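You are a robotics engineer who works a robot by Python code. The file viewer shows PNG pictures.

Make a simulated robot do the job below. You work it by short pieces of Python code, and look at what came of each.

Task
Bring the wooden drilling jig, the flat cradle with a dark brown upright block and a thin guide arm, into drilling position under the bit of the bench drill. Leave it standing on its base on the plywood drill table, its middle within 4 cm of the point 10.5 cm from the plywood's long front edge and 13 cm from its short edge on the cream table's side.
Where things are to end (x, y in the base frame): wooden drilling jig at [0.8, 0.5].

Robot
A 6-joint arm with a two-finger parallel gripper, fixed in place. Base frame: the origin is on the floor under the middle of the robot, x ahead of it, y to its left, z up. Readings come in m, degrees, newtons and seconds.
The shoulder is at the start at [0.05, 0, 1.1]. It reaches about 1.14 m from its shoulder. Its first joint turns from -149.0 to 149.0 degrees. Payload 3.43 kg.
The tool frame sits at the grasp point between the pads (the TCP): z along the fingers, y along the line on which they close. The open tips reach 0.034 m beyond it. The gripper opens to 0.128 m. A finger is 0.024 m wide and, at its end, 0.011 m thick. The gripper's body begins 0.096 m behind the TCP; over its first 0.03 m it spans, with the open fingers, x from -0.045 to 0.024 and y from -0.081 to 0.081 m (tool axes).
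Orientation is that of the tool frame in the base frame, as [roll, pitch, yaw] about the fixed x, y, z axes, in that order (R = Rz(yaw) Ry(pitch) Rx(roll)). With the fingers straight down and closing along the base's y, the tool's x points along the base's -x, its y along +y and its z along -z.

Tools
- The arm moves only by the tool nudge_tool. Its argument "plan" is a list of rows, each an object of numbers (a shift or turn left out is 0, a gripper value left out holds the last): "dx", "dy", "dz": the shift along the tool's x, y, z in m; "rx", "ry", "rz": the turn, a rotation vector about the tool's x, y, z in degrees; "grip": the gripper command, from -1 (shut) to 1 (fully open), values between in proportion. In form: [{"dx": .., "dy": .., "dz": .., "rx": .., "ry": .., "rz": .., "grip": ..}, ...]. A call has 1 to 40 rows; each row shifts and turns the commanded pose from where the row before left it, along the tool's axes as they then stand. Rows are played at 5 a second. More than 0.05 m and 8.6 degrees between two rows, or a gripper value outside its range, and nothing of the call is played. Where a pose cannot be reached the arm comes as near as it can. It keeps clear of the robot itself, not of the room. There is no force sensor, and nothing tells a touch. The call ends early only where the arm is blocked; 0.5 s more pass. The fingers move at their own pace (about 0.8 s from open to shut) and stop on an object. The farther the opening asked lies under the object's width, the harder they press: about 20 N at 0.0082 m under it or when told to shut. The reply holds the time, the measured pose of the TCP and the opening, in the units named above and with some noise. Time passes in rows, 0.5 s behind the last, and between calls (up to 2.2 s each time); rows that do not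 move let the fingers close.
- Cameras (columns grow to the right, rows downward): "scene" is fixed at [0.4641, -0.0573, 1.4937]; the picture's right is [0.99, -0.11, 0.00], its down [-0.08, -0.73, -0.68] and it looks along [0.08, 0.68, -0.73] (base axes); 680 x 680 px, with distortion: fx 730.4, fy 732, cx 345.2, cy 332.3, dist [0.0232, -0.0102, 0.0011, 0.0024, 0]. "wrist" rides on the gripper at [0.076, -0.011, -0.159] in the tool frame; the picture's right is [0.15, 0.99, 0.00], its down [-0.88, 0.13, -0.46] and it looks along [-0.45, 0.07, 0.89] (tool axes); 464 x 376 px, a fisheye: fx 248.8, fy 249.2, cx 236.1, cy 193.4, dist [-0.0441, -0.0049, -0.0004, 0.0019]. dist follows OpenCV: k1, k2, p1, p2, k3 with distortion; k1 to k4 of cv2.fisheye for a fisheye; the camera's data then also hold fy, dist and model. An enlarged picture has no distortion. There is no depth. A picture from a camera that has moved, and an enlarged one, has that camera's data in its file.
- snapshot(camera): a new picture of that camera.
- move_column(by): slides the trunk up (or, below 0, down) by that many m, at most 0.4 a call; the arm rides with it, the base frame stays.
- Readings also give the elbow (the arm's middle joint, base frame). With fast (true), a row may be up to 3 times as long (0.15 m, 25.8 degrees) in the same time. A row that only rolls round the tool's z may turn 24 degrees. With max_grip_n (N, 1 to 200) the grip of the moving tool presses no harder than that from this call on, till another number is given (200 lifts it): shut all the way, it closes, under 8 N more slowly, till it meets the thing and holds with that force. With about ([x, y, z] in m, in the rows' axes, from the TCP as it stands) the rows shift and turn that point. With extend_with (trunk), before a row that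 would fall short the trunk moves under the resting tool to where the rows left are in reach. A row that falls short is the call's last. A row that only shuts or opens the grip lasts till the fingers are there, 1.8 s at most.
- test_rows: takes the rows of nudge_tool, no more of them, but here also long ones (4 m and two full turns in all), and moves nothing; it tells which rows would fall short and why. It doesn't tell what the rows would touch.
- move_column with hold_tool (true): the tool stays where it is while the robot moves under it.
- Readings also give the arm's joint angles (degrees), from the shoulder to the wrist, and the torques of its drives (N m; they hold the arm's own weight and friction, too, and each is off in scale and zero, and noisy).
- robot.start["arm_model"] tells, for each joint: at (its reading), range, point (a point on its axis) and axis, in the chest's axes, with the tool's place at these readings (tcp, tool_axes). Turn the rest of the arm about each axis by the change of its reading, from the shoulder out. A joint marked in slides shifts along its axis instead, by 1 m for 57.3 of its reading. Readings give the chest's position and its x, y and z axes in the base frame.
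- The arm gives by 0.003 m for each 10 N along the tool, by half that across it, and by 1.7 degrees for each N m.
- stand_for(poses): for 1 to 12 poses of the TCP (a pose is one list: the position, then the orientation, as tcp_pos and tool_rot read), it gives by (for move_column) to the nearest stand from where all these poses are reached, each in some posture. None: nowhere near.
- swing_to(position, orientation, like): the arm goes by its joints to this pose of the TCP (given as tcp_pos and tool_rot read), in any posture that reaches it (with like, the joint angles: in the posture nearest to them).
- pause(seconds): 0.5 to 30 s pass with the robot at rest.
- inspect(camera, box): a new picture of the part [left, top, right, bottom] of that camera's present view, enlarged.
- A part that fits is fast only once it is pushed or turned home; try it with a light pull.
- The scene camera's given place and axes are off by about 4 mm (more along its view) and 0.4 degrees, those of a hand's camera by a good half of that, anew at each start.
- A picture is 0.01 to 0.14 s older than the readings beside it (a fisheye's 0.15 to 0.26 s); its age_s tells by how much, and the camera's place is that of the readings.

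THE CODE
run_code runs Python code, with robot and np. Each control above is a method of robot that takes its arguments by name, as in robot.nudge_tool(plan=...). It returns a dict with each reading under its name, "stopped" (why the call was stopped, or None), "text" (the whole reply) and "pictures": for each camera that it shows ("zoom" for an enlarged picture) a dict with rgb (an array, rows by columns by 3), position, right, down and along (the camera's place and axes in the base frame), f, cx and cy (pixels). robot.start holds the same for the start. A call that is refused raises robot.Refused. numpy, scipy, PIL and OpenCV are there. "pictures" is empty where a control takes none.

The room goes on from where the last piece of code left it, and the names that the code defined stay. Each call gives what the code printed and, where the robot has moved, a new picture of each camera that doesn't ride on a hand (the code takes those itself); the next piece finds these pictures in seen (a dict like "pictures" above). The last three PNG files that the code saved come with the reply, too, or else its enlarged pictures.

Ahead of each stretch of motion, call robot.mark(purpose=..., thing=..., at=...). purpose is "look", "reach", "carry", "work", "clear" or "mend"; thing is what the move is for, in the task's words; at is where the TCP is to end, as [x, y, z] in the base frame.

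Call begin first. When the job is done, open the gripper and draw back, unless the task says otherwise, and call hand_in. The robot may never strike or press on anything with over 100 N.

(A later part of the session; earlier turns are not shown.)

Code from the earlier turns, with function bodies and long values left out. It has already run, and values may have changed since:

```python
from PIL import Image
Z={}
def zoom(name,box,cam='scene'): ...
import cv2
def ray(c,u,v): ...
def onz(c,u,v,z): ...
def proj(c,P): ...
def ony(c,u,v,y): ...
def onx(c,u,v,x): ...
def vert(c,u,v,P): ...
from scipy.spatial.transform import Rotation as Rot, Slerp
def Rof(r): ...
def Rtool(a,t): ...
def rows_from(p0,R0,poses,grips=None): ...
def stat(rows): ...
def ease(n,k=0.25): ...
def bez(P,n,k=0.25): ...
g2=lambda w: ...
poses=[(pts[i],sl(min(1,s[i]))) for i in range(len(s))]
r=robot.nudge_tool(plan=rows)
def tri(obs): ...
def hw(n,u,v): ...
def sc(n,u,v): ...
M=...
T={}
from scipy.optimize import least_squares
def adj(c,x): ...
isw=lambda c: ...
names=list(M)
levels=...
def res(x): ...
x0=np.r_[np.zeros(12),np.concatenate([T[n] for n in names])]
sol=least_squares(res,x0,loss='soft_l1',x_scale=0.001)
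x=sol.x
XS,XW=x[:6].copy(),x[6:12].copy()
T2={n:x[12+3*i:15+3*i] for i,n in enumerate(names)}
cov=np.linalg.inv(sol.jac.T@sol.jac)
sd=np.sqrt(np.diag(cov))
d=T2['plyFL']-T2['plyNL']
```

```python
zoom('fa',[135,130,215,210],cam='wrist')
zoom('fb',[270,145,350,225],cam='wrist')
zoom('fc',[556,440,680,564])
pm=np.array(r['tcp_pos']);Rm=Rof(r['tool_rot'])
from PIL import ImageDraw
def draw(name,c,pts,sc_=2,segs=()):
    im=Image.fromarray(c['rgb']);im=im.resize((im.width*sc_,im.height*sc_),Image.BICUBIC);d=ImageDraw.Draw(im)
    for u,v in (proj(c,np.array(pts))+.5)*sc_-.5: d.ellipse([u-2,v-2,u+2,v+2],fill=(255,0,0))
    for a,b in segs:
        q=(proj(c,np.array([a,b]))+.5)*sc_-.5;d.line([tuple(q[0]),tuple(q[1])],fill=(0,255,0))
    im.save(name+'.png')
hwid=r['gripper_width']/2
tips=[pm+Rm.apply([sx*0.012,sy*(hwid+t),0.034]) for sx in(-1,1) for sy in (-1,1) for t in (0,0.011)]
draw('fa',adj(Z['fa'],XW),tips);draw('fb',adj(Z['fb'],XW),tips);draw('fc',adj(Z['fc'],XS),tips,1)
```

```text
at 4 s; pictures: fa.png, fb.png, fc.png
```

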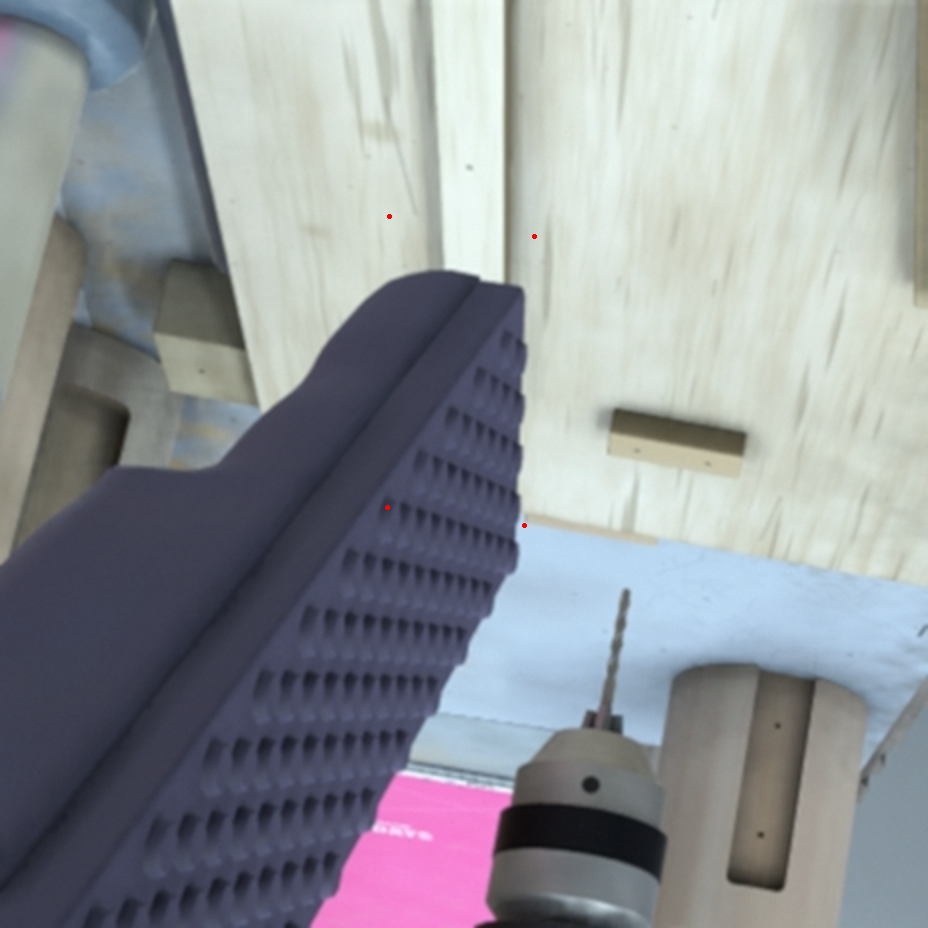

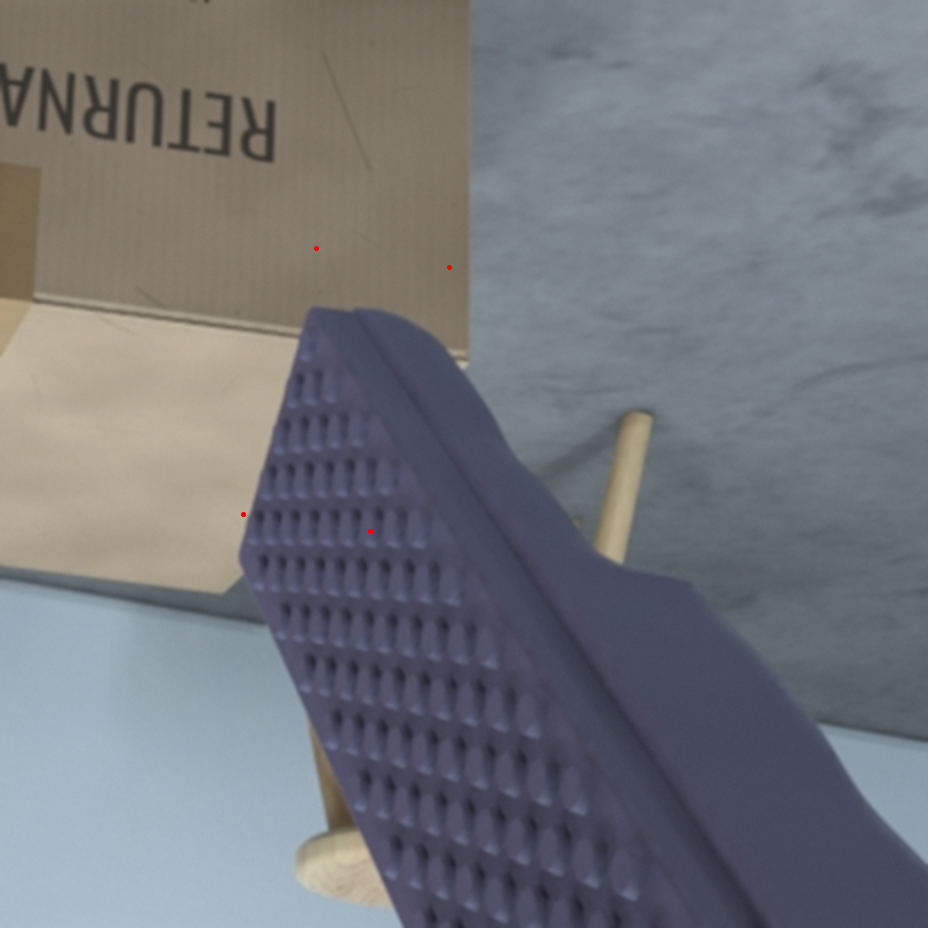

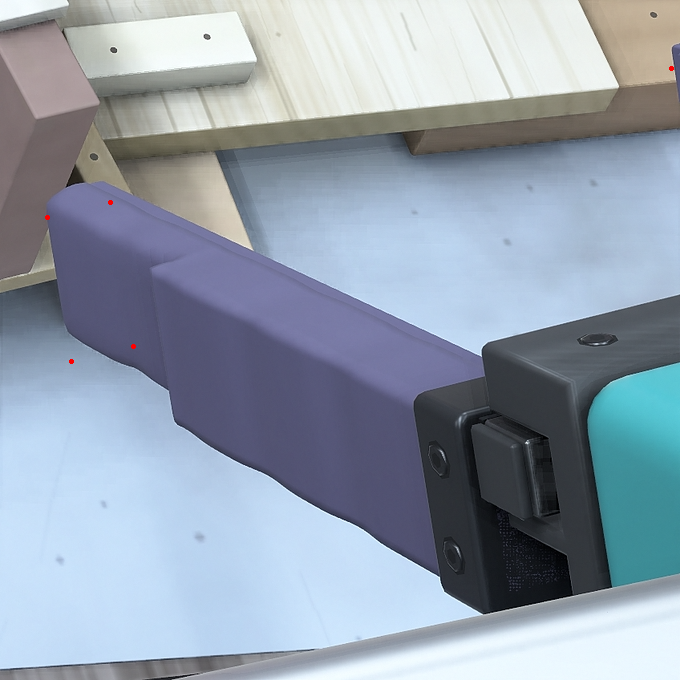

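```python
print(Rm.inv().apply(tri([(adj(Z['fc'],XS),98,182),(adj(Z['fb'],XW),120,277)])[0]-pm))
aj=8.15
uj=np.array([-np.sin(np.radians(aj)),np.cos(np.radians(aj)),0]);nj=np.array([uj[1],-uj[0],0])
Bn=(T2['blkTL']+T2['blkTR'])/2
G=Bn+0.010*uj;G[2]=0.8045
RG=Rtool(aj,45);print(G)
zt=RG.apply([0,0,1])
pts,s=bez([pm,G-0.08*zt,G],10,0.4)
sl=Slerp([0,1],Rot.concatenate([Rm,RG]))
rows=rows_from(pm,Rm,[(pts[i],sl(min(1,s[i]))) for i in range(len(s))],[g2(0.1-0.058*min(1,x*1.3)) for x in s])
print(stat(rows))
robot.mark(purpose='reach',thing='wooden drilling jig',at=[float(x) for x in G])
r=robot.nudge_tool(plan=rows);print(r['text'])
W2=robot.snapshot(camera='wrist')['pictures']['wrist']
Image.fromarray(W2['rgb']).resize((928,752),Image.BICUBIC).save('w.png')
zoom('w2a',[165,120,305,260],cam='wrist');Image.fromarray(Z['w2a']['rgb']).resize((928,928),Image.BICUBIC).save('w2a.png')
zoom('s2a',[500,400,614,514])
```

```text
[-0.0158  0.0516  0.0346]
[0.7447 0.3498 0.8045]
(10, np.float64(0.025636399875010117), np.float64(0.04334733113850434))
time: 6.8
tcp_pos: [0.7447, 0.3486, 0.8047]
tool_rot: [179.7, 44.9, -82.3]
gripper_width: 0.0417
joint angles: [-13.9, 80.7, 0.0, 13.2, 45.5, -79.3, -92.2]
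joint torques: [0.74, 20.89, 1.07, -4.35, 0.77, 0.1, -0.21]
elbow: [0.6728, 0.1529, 0.9954]
joints allow a turn about the tool's z of: [260.0, -80.0]
trunk travel left (down, up): [-0.575, 0.135]
chest position: [-0.0011, -0.0002, 1.0999]
chest axes: [[1.0, -0.0001, 0.0001], [0.0001, 1.0, 0.0], [-0.0001, 0.0, 1.0]]
at 7 s; pictures: scene, w.png, w2a.png, s2a.png
```

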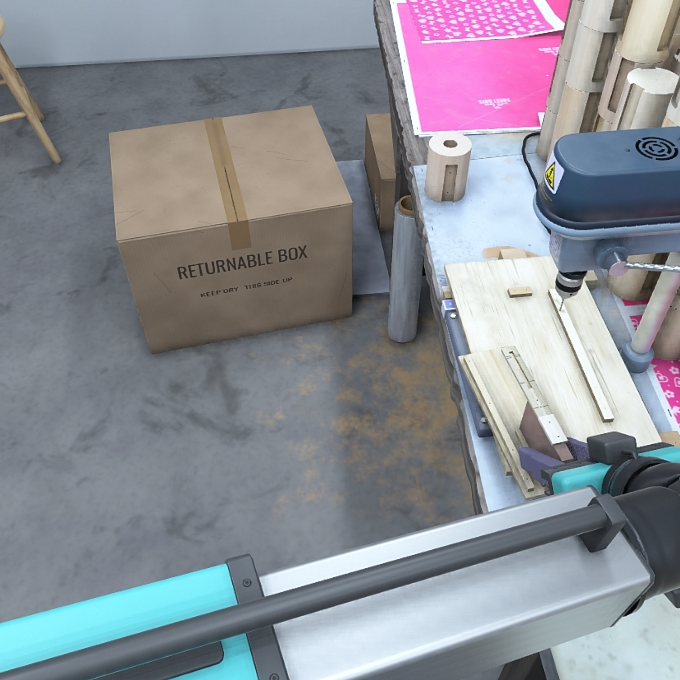

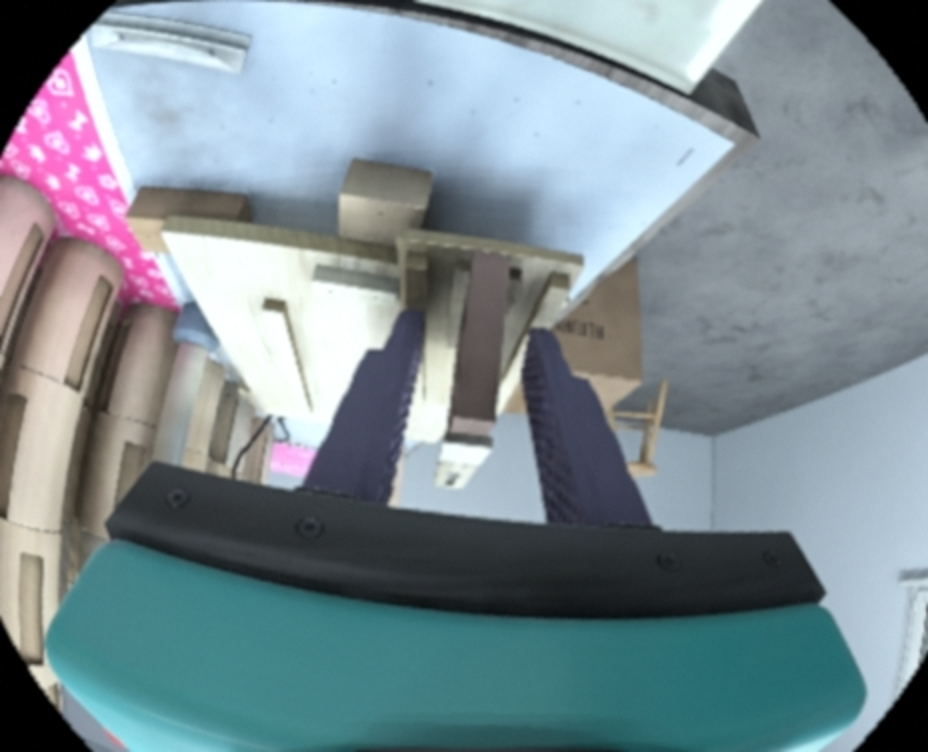

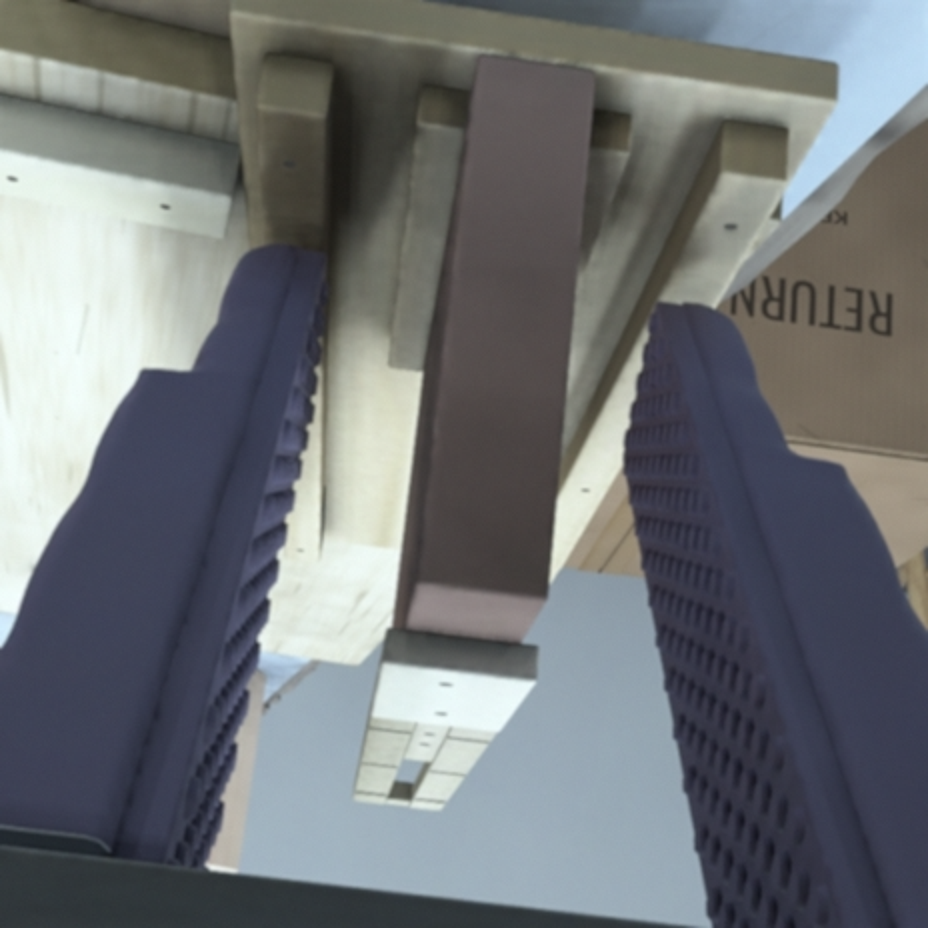

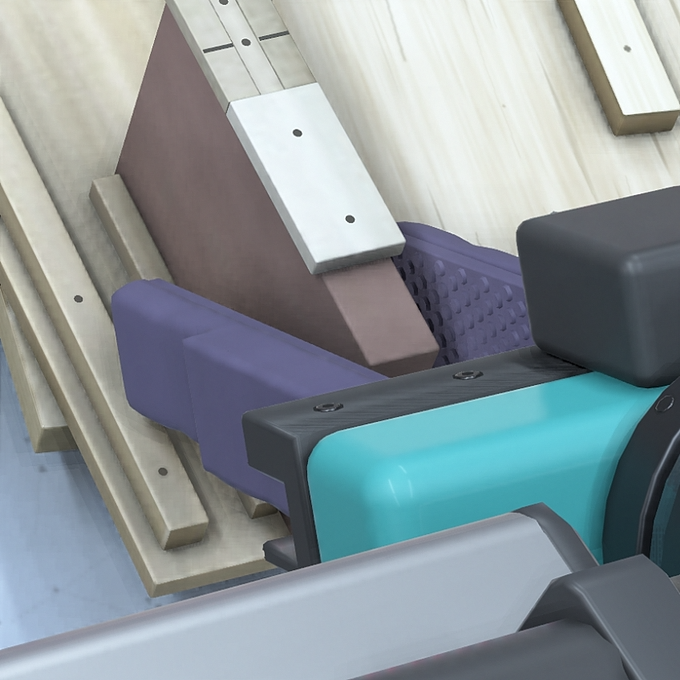

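```python
pm=np.array(r['tcp_pos']);Rm=Rof(r['tool_rot'])
c=adj(Z['w2a'],XW)
obs=dict(blkTL=(546,598),blkTR=(414,582),blkBL=(594,72),blkBR=(479,55),plateN1=(446,684),plateN2=(441,714),railL1=(730,227),railR1=(289,164),stop1=(165,207),stop2=(12,179),armTL=(443,810),armTR=(354,799))
for n,(u,v) in obs.items():
    P,e=tri([(c,(u+.5)/2-.5,(v+.5)/2-.5),(adj(M[n][0][0],XS),)+tuple(M[n][0][1:])])
    print(n,(proj(c,T2[n])[0]+.5)*2-.5,(u,v),P-T2[n],round(e*1000,1),Rm.inv().apply(P-pm))
for (u,v) in [(325,252),(657,302)]:
    o,d=ray(c,(u+.5)/2-.5,(v+.5)/2-.5);o=Rm.inv().apply(o-pm);d=Rm.inv().apply(d);print(o+d*(0.034-o[2])/d[2])
```

```text
blkTL [522.2646 601.4449] (546, 598) [-0.0012 -0.0008  0.0002] 1.3 [-0.006   0.0079 -0.0195]
blkTR [393.0463 586.827 ] (414, 582) [-0.0011 -0.0005 -0.0001] 1.0 [-0.0061 -0.0056 -0.019 ]
blkBL [568.1654  74.3432] (594, 72) [-0.0015 -0.0016  0.0014] 1.4 [0.0385 0.0079 0.024 ]
blkBR [453.4109  59.1744] (479, 55) [-0.0016 -0.0017  0.0011] 1.3 [ 0.0386 -0.0054  0.024 ]
plateN1 [425.5743 691.774 ] (446, 684) [-0.0011 -0.0005 -0.0004] 1.3 [-0.0285  0.0002 -0.0036]
plateN2 [422.3954 720.1048] (441, 714) [-0.0012 -0.0006 -0.0004] 1.2 [-0.0427  0.0013  0.0107]
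railL1 [709.3796 228.6327] (730, 227) [-0.0012 -0.0015  0.001 ] 1.1 [0.0207 0.0292 0.0317]
railR1 [266.236  169.3082] (289, 164) [-0.0015 -0.001   0.0002] 1.4 [ 0.0206 -0.0267  0.0329]
stop1 [144.1887 212.7381] (165, 207) [-0.0014 -0.0007 -0.0002] 1.5 [ 0.0058 -0.0454  0.0554]
stop2 [ -9.7842 185.9422] (12, 179) [-0.0014 -0.0002 -0.0008] 1.5 [ 0.007  -0.0667  0.0549]
armTL [430.5535 817.0368] (443, 810) [-0.001  -0.0001 -0.0009] 1.5 [-0.1239  0.0106  0.0936]
armTR [343.9611 807.6995] (354, 799) [-0.0008  0.0004 -0.0013] 1.3 [-0.1237 -0.0073  0.0938]
[ 0.0104 -0.0201  0.034 ]
[0.0098 0.0232 0.034 ]
at 7 s; pictures: none, as the robot has not moved
```

```python
robot.mark(purpose='reach',thing='wooden drilling jig',at=[float(x) for x in G])
r=robot.nudge_tool(plan=[dict(grip=-1)]);print(r['text'])
zoom('w3a',[165,120,305,260],cam='wrist');Image.fromarray(Z['w3a']['rgb']).resize((928,928),Image.BICUBIC).save('w3a.png')
zoom('s3a',[500,400,614,514])
zoom('s3b',[450,330,564,444])
```

```text
time: 7.5
tcp_pos: [0.7446, 0.3495, 0.8048]
tool_rot: [179.9, 44.8, -82.2]
gripper_width: 0.0135
joint angles: [-13.9, 80.7, 0.0, 13.2, 45.5, -79.3, -92.4]
joint torques: [1.75, 20.57, 0.78, -4.61, 0.57, -0.09, -0.14]
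elbow: [0.6727, 0.1557, 0.9931]
joints allow a turn about the tool's z of: [260.0, -80.0]
trunk travel left (down, up): [-0.575, 0.135]
chest position: [-0.0011, -0.0001, 1.1]
chest axes: [[1.0, -0.0001, 0.0001], [0.0001, 1.0, -0.0001], [-0.0001, 0.0001, 1.0]]
at 8 s; pictures: scene, w3a.png, s3a.png, s3b.png
```

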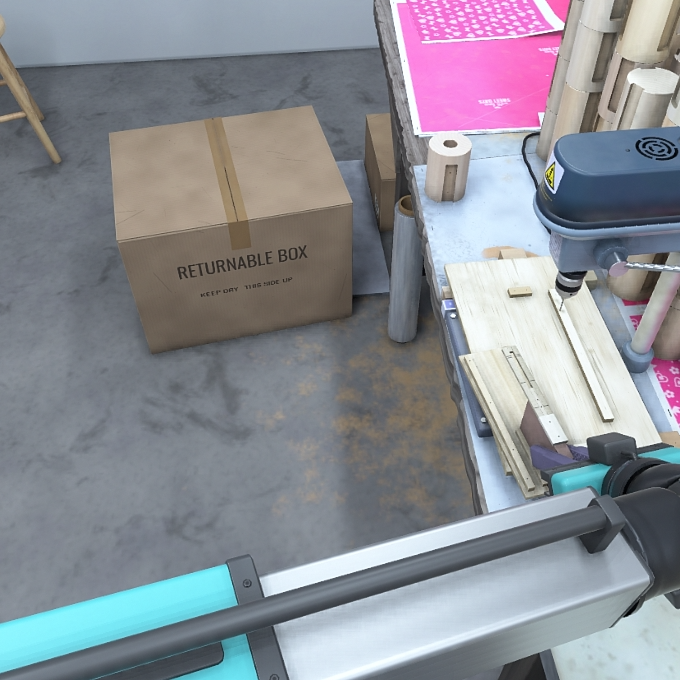

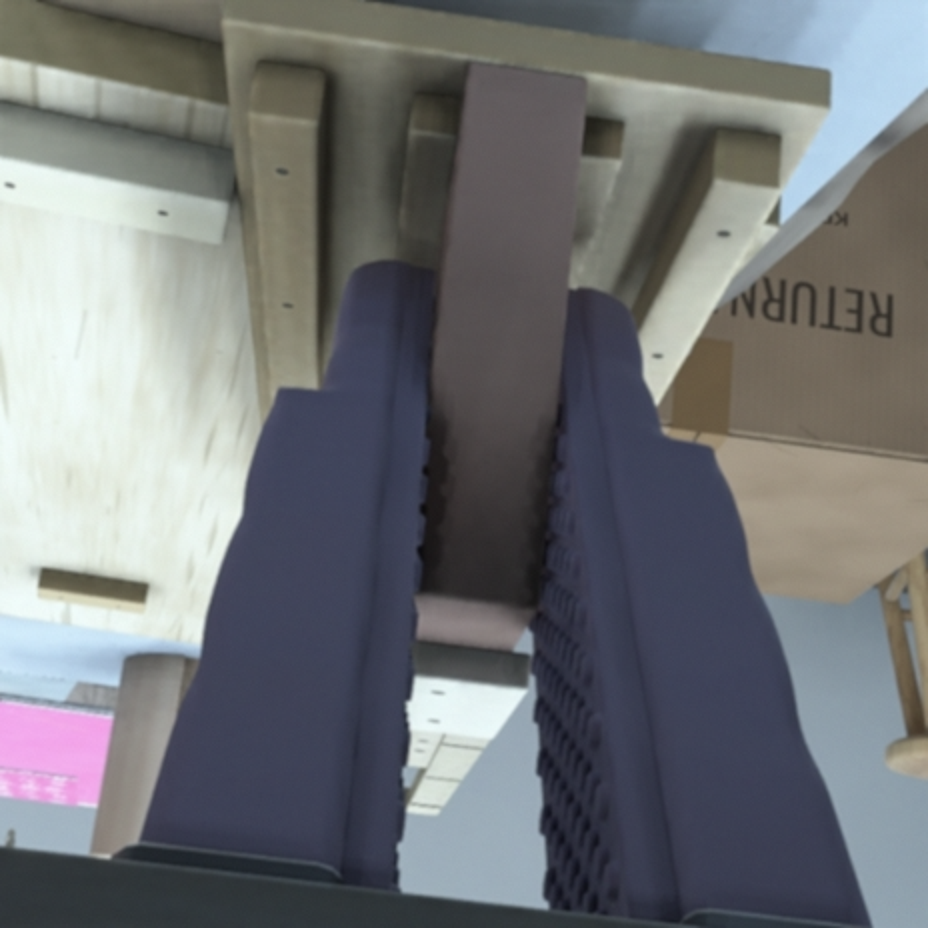

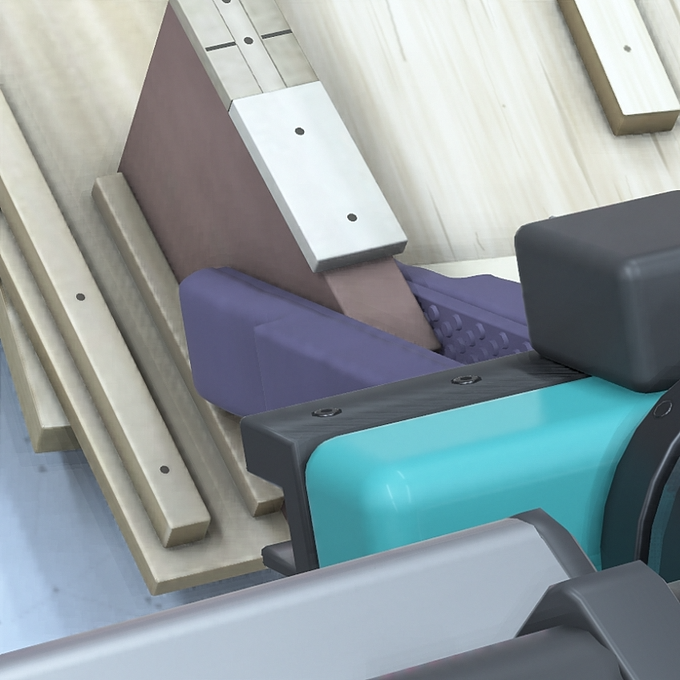

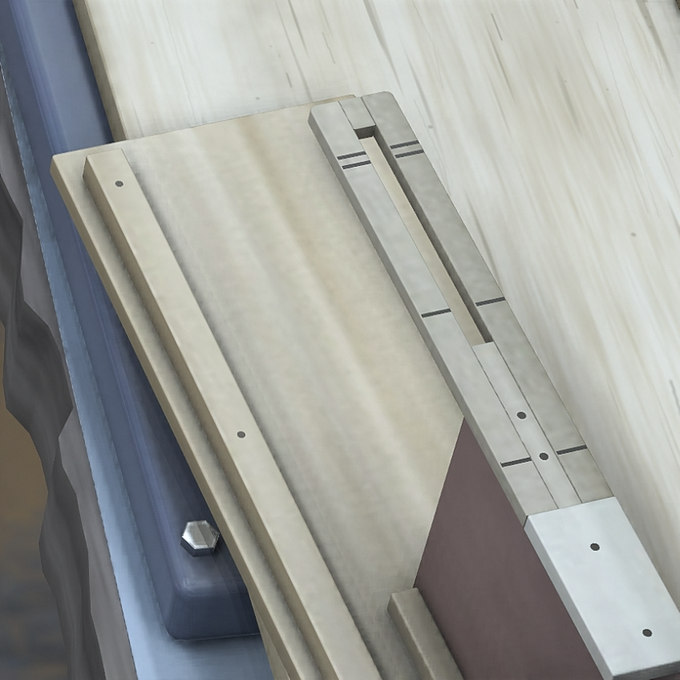

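```python
print('far corner',onz(adj(Z['b'],XS),48,158,0.7575),'slot',onz(adj(Z['b'],XS),481,345,0.8268),onz(adj(Z['b'],XS),361,129,0.8268))
print('stop',onz(adj(Z['w1b'],XW),127,241,0.7614),'fence',onz(adj(Z['a'],XS),616,135,0.7517),onz(adj(Z['c'],XS),251,328,0.7517))
pg=np.array([0.7446,0.3493,0.8048]);Rg=Rof([179.9,44.9,-82.15])
N0=np.array([0.7464,0.3405]);yaw0=8.05;Lj=0.2125;Wj=0.0718
def jigpoly(N,yaw):
    a=np.radians(yaw);u=np.array([-np.sin(a),np.cos(a)]);n=np.array([u[1],-u[0]])
    return np.array([N-n*Wj/2,N+n*Wj/2,N+n*Wj/2+u*Lj,N-n*Wj/2+u*Lj])
def rect(x0,y0,x1,y1): return np.array([[x0,y0],[x1,y0],[x1,y1],[x0,y1]])
obst=dict(stop=rect(0.7775,0.384,0.816,0.3968),fence=rect(0.835,0.428,0.848,0.66),far=rect(0.778,0.654,0.812,0.668))
def pdist(A,B):
    f=lambda A,B:min(-cv2.pointPolygonTest((A*1000).astype(np.float32),tuple(map(float,p*1000)),True) for p in B)
    return min(f(A,B),f(B,A))
def tcp_for(N,yaw,lift):
    Q=Rot.from_euler('z',yaw-yaw0,degrees=True)
    p=np.r_[N,0]+Q.apply(pg-np.r_[N0,0]);p[2]+=lift
    return p,Q*Rg
N1=np.array([0.760,0.4085]);yaw1=4.5
pts,s=bez([N0,[0.7365,0.385],[0.724,0.414],N1],12,0.3)
poses=[]
for N,t in zip(pts,s):
    yw=yaw0+(yaw1-yaw0)*np.clip((t-0.45)/0.55,0,1)**1.3
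    lift=0.004*min(1,0.4+t*8)
    poses.append(tcp_for(N,yw,lift))
    print(N,round(yw,1),round(lift,4),{k:round(pdist(jigpoly(N,yw),o),1) for k,o in obst.items()})
rows=rows_from(pg,Rg,poses);print(stat(rows))
```

```text
far corner [0.6796 0.5497 0.7575] slot [0.7325 0.4362 0.8268] [0.7239 0.4928 0.8268]
stop [0.7776 0.3831 0.7614] fence [0.8359 0.4295 0.7517] [0.8356 0.659  0.7517]
Traceback (most recent call last):
  File "code16", line 19, in <module>
    pts,s=bez([N0,[0.7365,0.385],[0.724,0.414],N1],12,0.3)
          ~~~^^^^^^^^^^^^^^^^^^^^^^^^^^^^^^^^^^^^^^^^^^^^^
  File "code7", line 27, in bez
    return np.stack([np.interp(s*L[-1],L,C[:,j]) for j in range(3)],1),s
                                         ~^^^^^
IndexError: index 2 is out of bounds for axis 1 with size 2
at 8 s; pictures: none, as the robot has not moved
```

```python
from math import comb
def bez(P,n,k=0.25):
    P=np.array(P);t=np.linspace(0,1,400)[:,None];m=len(P)-1
    C=sum(comb(m,i)*t**i*(1-t)**(m-i)*P[i] for i in range(m+1))
    L=np.r_[0,np.cumsum(np.linalg.norm(np.diff(C,axis=0),axis=1))];s=ease(n,k)
    return np.stack([np.interp(s*L[-1],L,C[:,j]) for j in range(P.shape[1])],1),s
Lj=0.2165
pts,s=bez([N0,[0.7355,0.385],[0.722,0.414],N1],11,0.3)
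poses=[]
for N,t in zip(pts,s):
    yw=yaw0+(yaw1-yaw0)*np.clip((t-0.45)/0.55,0,1)**1.3
    lift=0.004*min(1,0.4+t*8)
    poses.append(tcp_for(N,yw,lift))
    print(N,round(yw,1),round(lift,4),{k:round(pdist(jigpoly(N,yw),o),1) for k,o in obst.items()})
rows=rows_from(pg,Rg,poses);print(stat(rows))
print(robot.test_rows(plan=rows)['text'])
```

```text
[0.7458 0.3429] 8.0 0.0025 {'stop': 1.2, 'fence': 64.3, 'far': 95.6}
[0.7441 0.3494] 8.0 0.004 {'stop': 2.0, 'fence': 65.1, 'far': 89.9}
[0.7417 0.3587] 8.0 0.004 {'stop': 3.1, 'fence': 66.2, 'far': 82.0}
[0.7391 0.3687] 8.0 0.004 {'stop': 4.3, 'fence': 67.4, 'far': 74.0}
[0.7367 0.3787] 8.0 0.004 {'stop': 5.2, 'fence': 68.3, 'far': 66.5}
[0.7351 0.3889] 7.6 0.004 {'stop': 6.8, 'fence': 68.3, 'far': 58.2}
[0.7355 0.3992] 6.9 0.004 {'stop': 9.3, 'fence': 66.3, 'far': 48.5}
[0.7415 0.4072] 6.2 0.004 {'stop': 14.2, 'fence': 59.3, 'far': 36.7}
[0.7508 0.4092] 5.3 0.004 {'stop': 14.8, 'fence': 49.7, 'far': 28.4}
[0.7576 0.4088] 4.7 0.004 {'stop': 13.6, 'fence': 42.8, 'far': 26.6}
[0.76   0.4085] 4.5 0.004 {'stop': 13.0, 'fence': 40.4, 'far': 26.9}
(11, np.float64(0.010329066031074505), np.float64(0.8148787377860484))
every row is in reach
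at 8 s; pictures: scene
```

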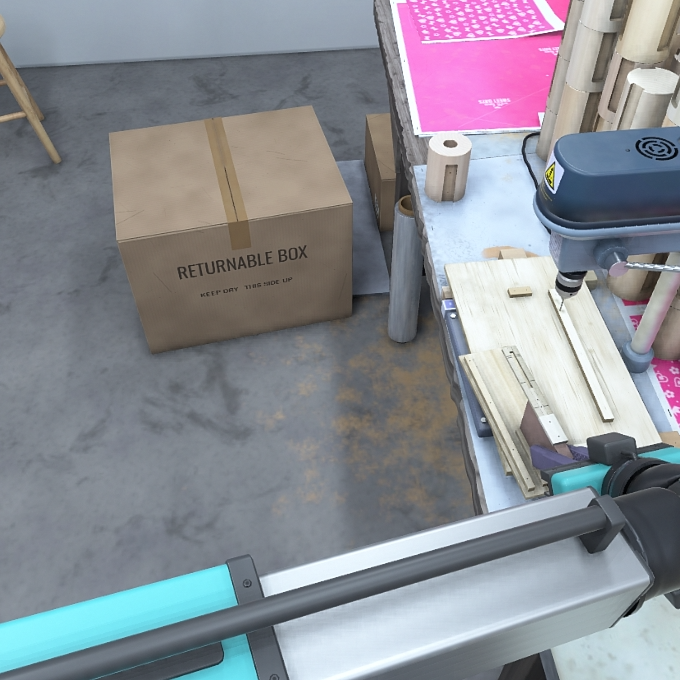

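```python
robot.mark(purpose='carry',thing='wooden drilling jig',at=[float(x) for x in poses[-1][0]])
r=robot.nudge_tool(plan=rows);print(r['text']);print(poses[-1][0],poses[-1][1].as_euler('xyz',degrees=True))
cmd=poses[-1]
zoom('w4a',[145,110,305,270],cam='wrist');Image.fromarray(Z['w4a']['rgb']).resize((928,928),Image.BICUBIC).save('w4a.png')
zoom('s4a',[470,280,610,420])
zoom('s4b',[490,360,630,500])
```

```text
time: 10.1
tcp_pos: [0.7594, 0.4176, 0.8077]
tool_rot: [179.8, 44.7, -85.7]
gripper_width: 0.0135
joint angles: [-18.7, 81.3, 0.0, 14.5, 45.1, -74.0, -85.8]
joint torques: [1.66, 23.17, 0.55, -4.43, 1.09, 0.07, -0.23]
elbow: [0.6784, 0.2169, 0.9992]
joints allow a turn about the tool's z of: [250.0, -80.0]
trunk travel left (down, up): [-0.575, 0.135]
chest position: [-0.001, -0.0001, 1.0999]
chest axes: [[1.0, -0.0001, -0.0001], [0.0001, 1.0, -0.0001], [0.0001, 0.0001, 1.0]]
[0.7587 0.4174 0.8088] [179.9  44.9 -85.7]
at 10 s; pictures: scene, w4a.png, s4a.png, s4b.png
```

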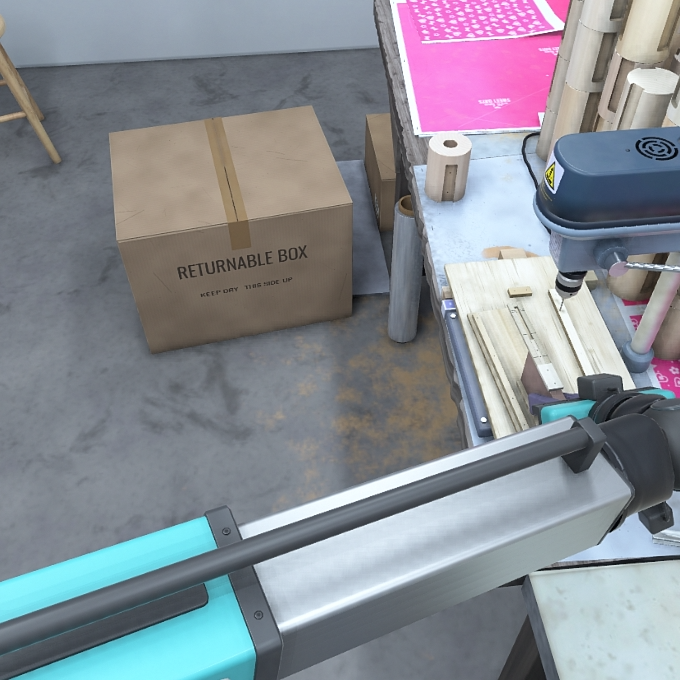

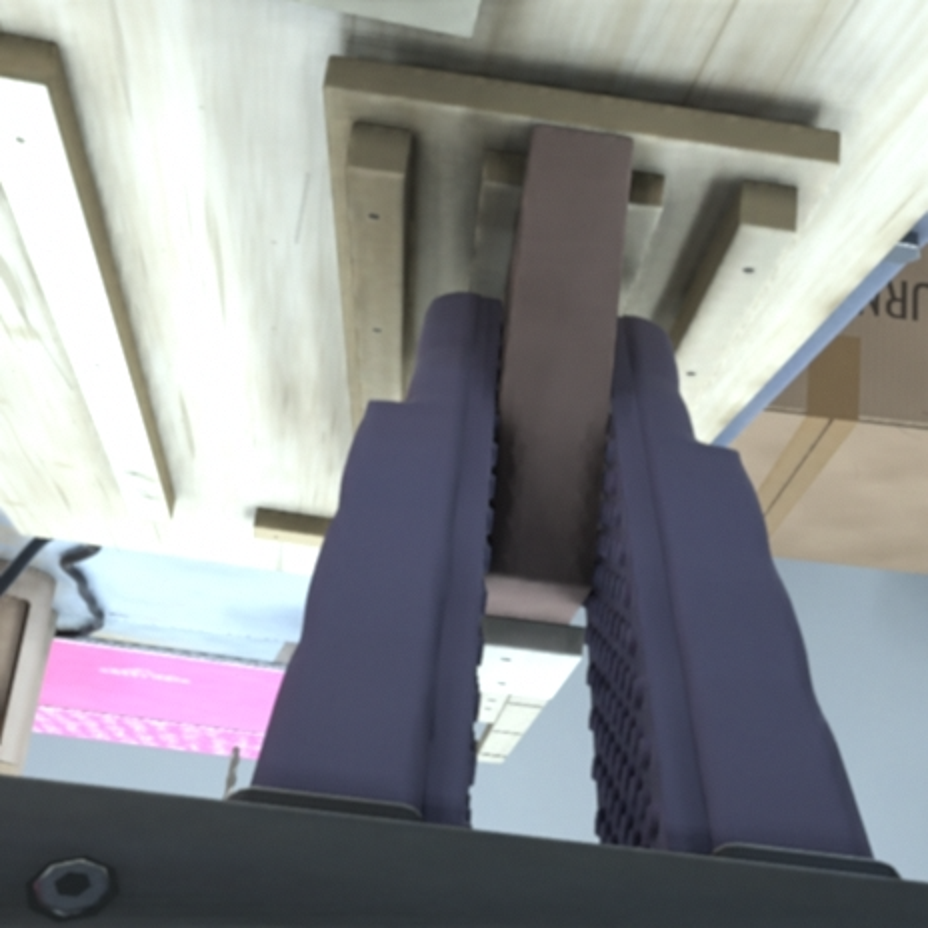

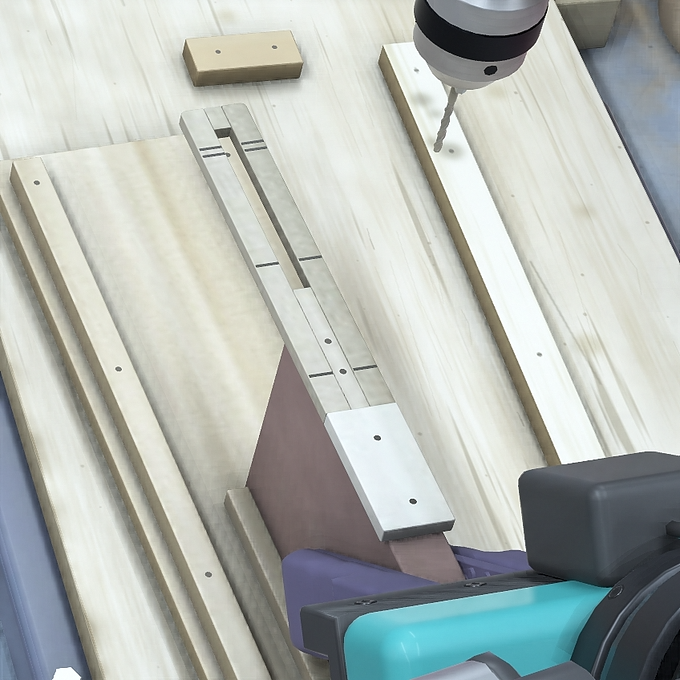

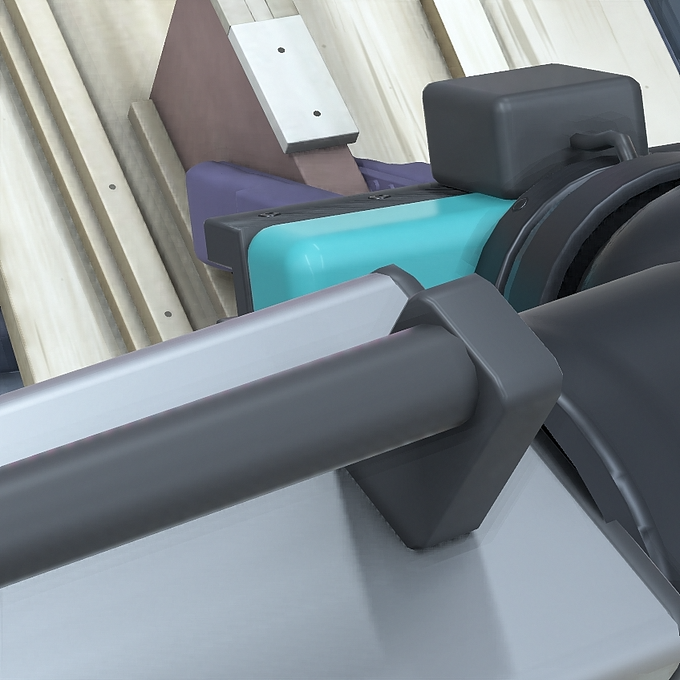

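```python
cw=adj(Z['w4a'],XW);cs=adj(Z['s4a'],XS);cs2=adj(Z['s4b'],XS)
h=lambda u,v:(cw,(u+.5)/2-.5,(v+.5)/2-.5)
Q={}
for n,o in dict(bit=[h(236,746),(cs,436,152)],armTL=[h(503,763),(cs,180,113)],plateN1=[h(506,659),(cs,413,501)],plateN2=[h(501,683),(cs,377,437)],railL1=[h(748,270),(cs2,167,314)],railL2=[h(691,373),(cs2,112,187)],fence1=[h(20,140),(adj(Z['a'],XS),627,48)]).items():
    Q[n],e=tri(o);print(n,Q[n],round(e*1000,1),Q[n]-T2[n])
a=onz(cs2,167,314,Q['railL1'][2]);b=onz(cs,37,182,Q['railL1'][2]);print(a,b,np.degrees(np.arctan2(a[0]-b[0],b[1]-a[1])),np.linalg.norm(a-b),np.linalg.norm(T2['railL1']-T2['railL4']))
for n,(u,v) in dict(NR=(324,87),NL=(839,163)).items(): print(n,onz(*h(u,v),0.7575+0.003))
print('stopFL',onz(*h(473,36),0.7614),'fenceNL',onz(*h(48,83),0.760))
```

```text
bit [0.7988 0.5425 0.8374] 0.9 [0.0006 0.0002 0.0004]
armTL [0.7386 0.5689 0.8315] 0.0 [0.0245 0.0692 0.0047]
plateN1 [0.7592 0.4347 0.8334] 0.2 [0.0159 0.0681 0.0056]
plateN2 [0.7567 0.455  0.8331] 0.1 [0.0172 0.0685 0.0055]
railL1 [0.7306 0.4231 0.7726] 0.2 [0.0148 0.0693 0.006 ]
railL2 [0.7276 0.4631 0.7722] 0.2 [0.0176 0.0697 0.0056]
fence1 [0.8426 0.4458 0.7592] 0.5 [ 0.001   0.0008 -0.001 ]
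[0.7308 0.4233 0.7726] [0.7162 0.6027 0.7726] 4.6441239978089 0.1800641967467588 0.1808785343833285
NR [0.7958 0.4147 0.7605]
NL [0.7221 0.4094 0.7605]
stopFL [0.7771 0.3962 0.7614] fenceNL [0.8355 0.4272 0.76  ]
at 10 s; pictures: none, as the robot has not moved
```

```python
N2=np.array([0.7978,0.4010]);yaw2=-0.1
pts,s=bez([N1,[0.785,0.4065],N2],8,0.4)
poses=[]
for N,t in zip(pts,s):
    yw=yaw1+(yaw2-yaw1)*min(1,t*1.1)
    lift=0.004-0.002*min(1,t*2)-(0.0008 if t>0.99 else 0)
    poses.append(tcp_for(N,yw,lift))
    print(N,round(yw,1),round(lift,4),{k:round(pdist(jigpoly(N,yw),o),1) for k,o in obst.items()})
poses+= [tcp_for(N2,yaw2,0.0),tcp_for(N2,yaw2,-0.0006)]
rows=rows_from(cmd[0],cmd[1],poses);print(stat(rows))
robot.mark(purpose='carry',thing='wooden drilling jig',at=[float(x) for x in poses[-1][0]])
r=robot.nudge_tool(plan=rows);print(r['text']);print(poses[-1][0],poses[-1][1].as_euler('xyz',degrees=True))
cmd=poses[-1]
zoom('w5a',[145,100,315,270],cam='wrist');Image.fromarray(Z['w5a']['rgb']).resize((928,928),Image.BICUBIC).save('w5a.png')
zoom('s5a',[495,275,635,415])
```

```text
[0.7616 0.4084] 4.3 0.0038 {'stop': 12.7, 'fence': 38.7, 'far': 27.1}
[0.7662 0.4079] 3.7 0.0034 {'stop': 11.8, 'fence': 34.1, 'far': 27.7}
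[0.7725 0.4072] 2.9 0.0027 {'stop': 10.6, 'fence': 27.6, 'far': 28.8}
[0.7792 0.4061] 2.0 0.002 {'stop': 9.3, 'fence': 20.6, 'far': 30.3}
[0.7858 0.4048] 1.1 0.002 {'stop': 7.8, 'fence': 13.7, 'far': 32.2}
[0.792  0.4031] 0.3 0.002 {'stop': 6.3, 'fence': 7.2, 'far': 34.3}
[0.7963 0.4016] -0.1 0.002 {'stop': 4.8, 'fence': 2.4, 'far': 35.8}
[0.7978 0.401 ] -0.1 0.0012 {'stop': 4.2, 'fence': 0.9, 'far': 36.5}
(10, np.float64(0.00694258900378113), np.float64(0.885828536108166))
time: 12.3
tcp_pos: [0.7969, 0.41, 0.8045]
tool_rot: [179.9, 44.9, -90.2]
gripper_width: 0.0135
joint angles: [-17.6, 81.2, 0.0, 15.7, 45.1, -71.3, -83.5]
joint torques: [2.35, 22.13, 0.54, -3.84, 0.66, 0.14, -0.2]
elbow: [0.7049, 0.2062, 0.9938]
joints allow a turn about the tool's z of: [250.0, -80.0]
trunk travel left (down, up): [-0.575, 0.135]
chest position: [-0.0011, -0.0002, 1.1]
chest axes: [[1.0, -0.0001, 0.0001], [0.0001, 1.0, 0.0], [-0.0001, 0.0, 1.0]]
[0.7973 0.41   0.8042] [179.9  44.9 -90.3]
at 12 s; pictures: scene, w5a.png, s5a.png
```

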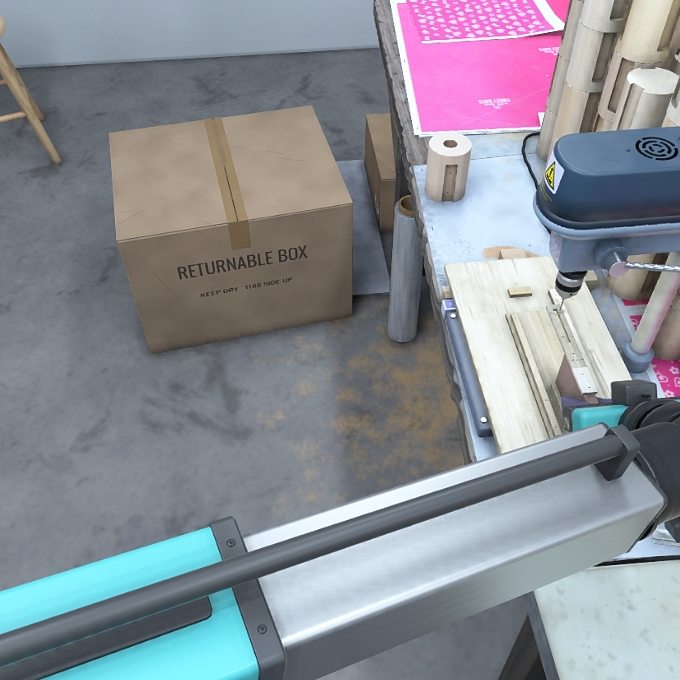

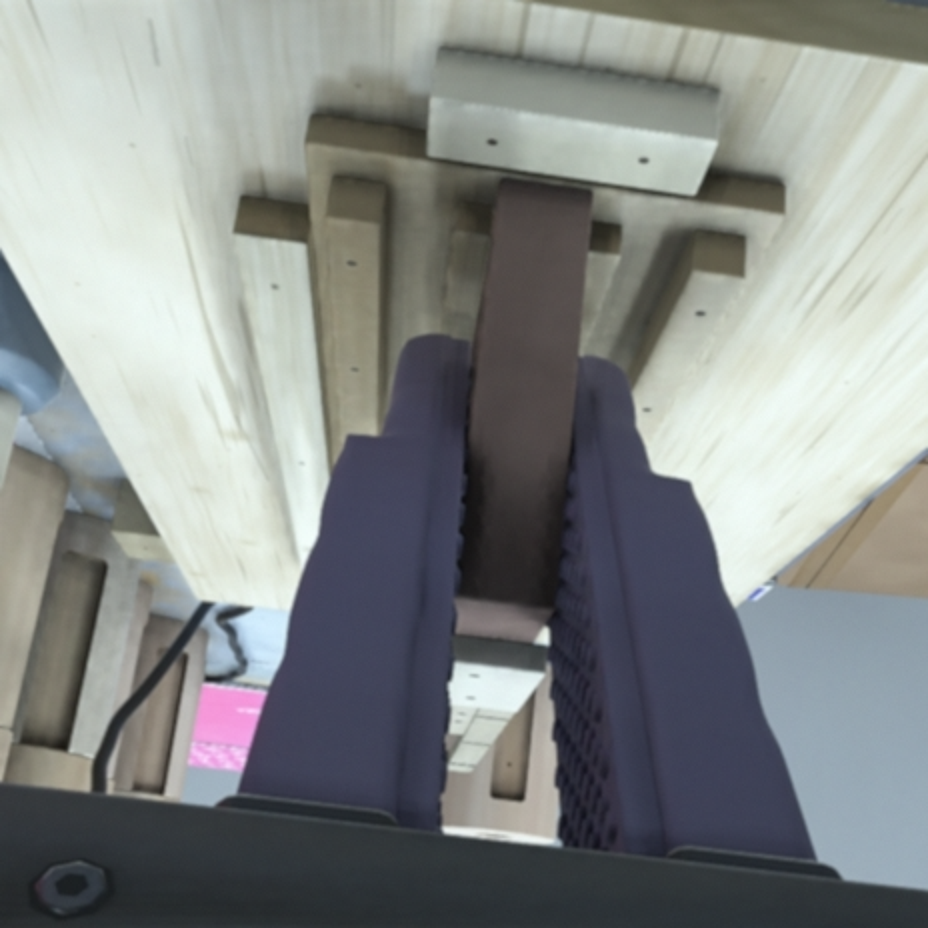

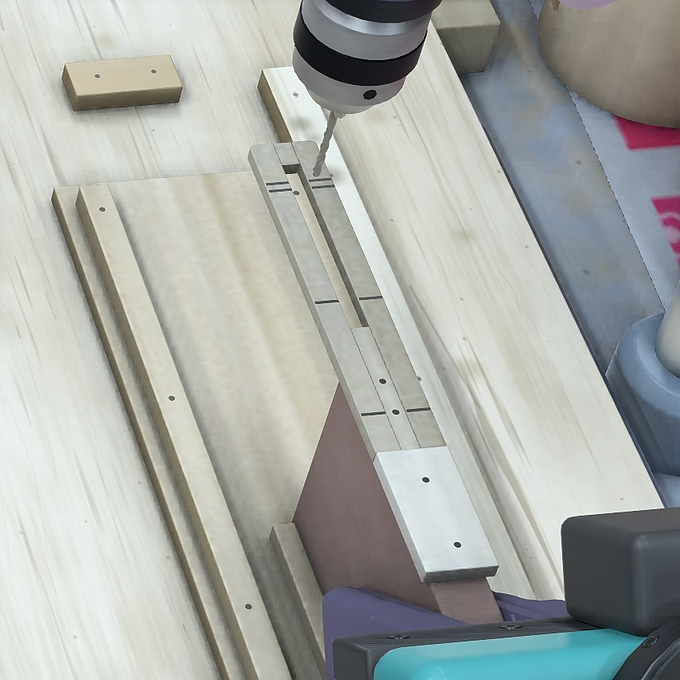

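```python
cw=adj(Z['w5a'],XW);cs=adj(Z['s5a'],XS)
Q={}
for n,o in dict(armTL=[h(471,772),(cs,249,152)],plateN1=[h(474,675),(cs,457,544)],plateN2=[h(471,698),(cs,425,479)],railL2=[h(647,409),(cs,248,606)],stop1=[h(643,160),(adj(Z['a'],XS),454,291)],stop2=[h(491,142),(adj(Z['a'],XS),555,276)]).items():
    Q[n],e=tri(o);print(n,Q[n],round(e*1000,1),Q[n]-T2[n])
for n,(u,v) in dict(railL2=(248,606),railL3=(171,398),railL4=(102,209)).items(): print(n,onz(cs,u,v,0.7666))
print('far corner',onz(cs,52,187,0.7575),'slot',onz(cs,360,327,0.8268),onz(cs,291,165,0.8268))
```

```text
armTL [0.7893 0.563  0.8265] 0.4 [ 0.0751  0.0634 -0.0003]
plateN1 [0.799  0.4293 0.8276] 0.0 [ 0.0558  0.0626 -0.0002]
plateN2 [0.798  0.4494 0.8276] 0.0 [ 0.0585  0.0629 -0.    ]
railL2 [0.7698 0.4606 0.7663] 0.4 [ 0.0598  0.0671 -0.0003]
stop1 [0.7859 0.3899 0.7611] 0.5 [-0.0003 -0.0003 -0.0003]
stop2 [0.8071 0.3915 0.7606] 0.5 [-0.0002  0.     -0.0007]
railL2 [0.77   0.4606 0.7666]
railL3 [0.7699 0.5309 0.7666]
railL4 [0.7701 0.6014 0.7666]
far corner [0.762  0.6198 0.7575] slot [0.7982 0.4995 0.8268] [0.7981 0.5566 0.8268]
at 12 s; pictures: none, as the robot has not moved
```

```python
s=ease(8,0.4);ds=np.diff(np.r_[0,s])*0.17
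rows=[dict(grip=g2(0.04))]+[dict(dz=float(-d),grip=g2(0.04+0.088*min(1,t))) for d,t in zip(ds,s)]
rows[-1]['grip']=1.0
end=cmd[0]-0.17*cmd[1].apply([0,0,1])
robot.mark(purpose='clear',thing='wooden drilling jig',at=[float(x) for x in end])
r=robot.nudge_tool(plan=rows);print(r['text'])
zoom('s6a',[440,250,680,490])
zoom('s6b',[495,275,635,415])
zoom('w6a',[170,70,310,210],cam='wrist');Image.fromarray(Z['w6a']['rgb']).resize((928,928),Image.BICUBIC).save('w6a.png')
```

```text
time: 15.0
tcp_pos: [0.7971, 0.2903, 0.9233]
tool_rot: [-179.6, 44.8, -90.2]
gripper_width: 0.1279
joint angles: [-8.9, 89.9, 0.0, 13.4, 44.4, -83.2, -83.5]
joint torques: [0.7, 21.63, 0.66, -0.5, 0.91, 0.16, -0.12]
elbow: [0.6971, 0.1011, 1.0981]
joints allow a turn about the tool's z of: [250.0, -80.0]
trunk travel left (down, up): [-0.575, 0.135]
chest position: [-0.001, -0.0002, 1.0999]
chest axes: [[1.0, -0.0001, 0.0], [0.0001, 1.0, 0.0], [0.0, 0.0, 1.0]]
at 15 s; pictures: scene, s6a.png, s6b.png, w6a.png
```

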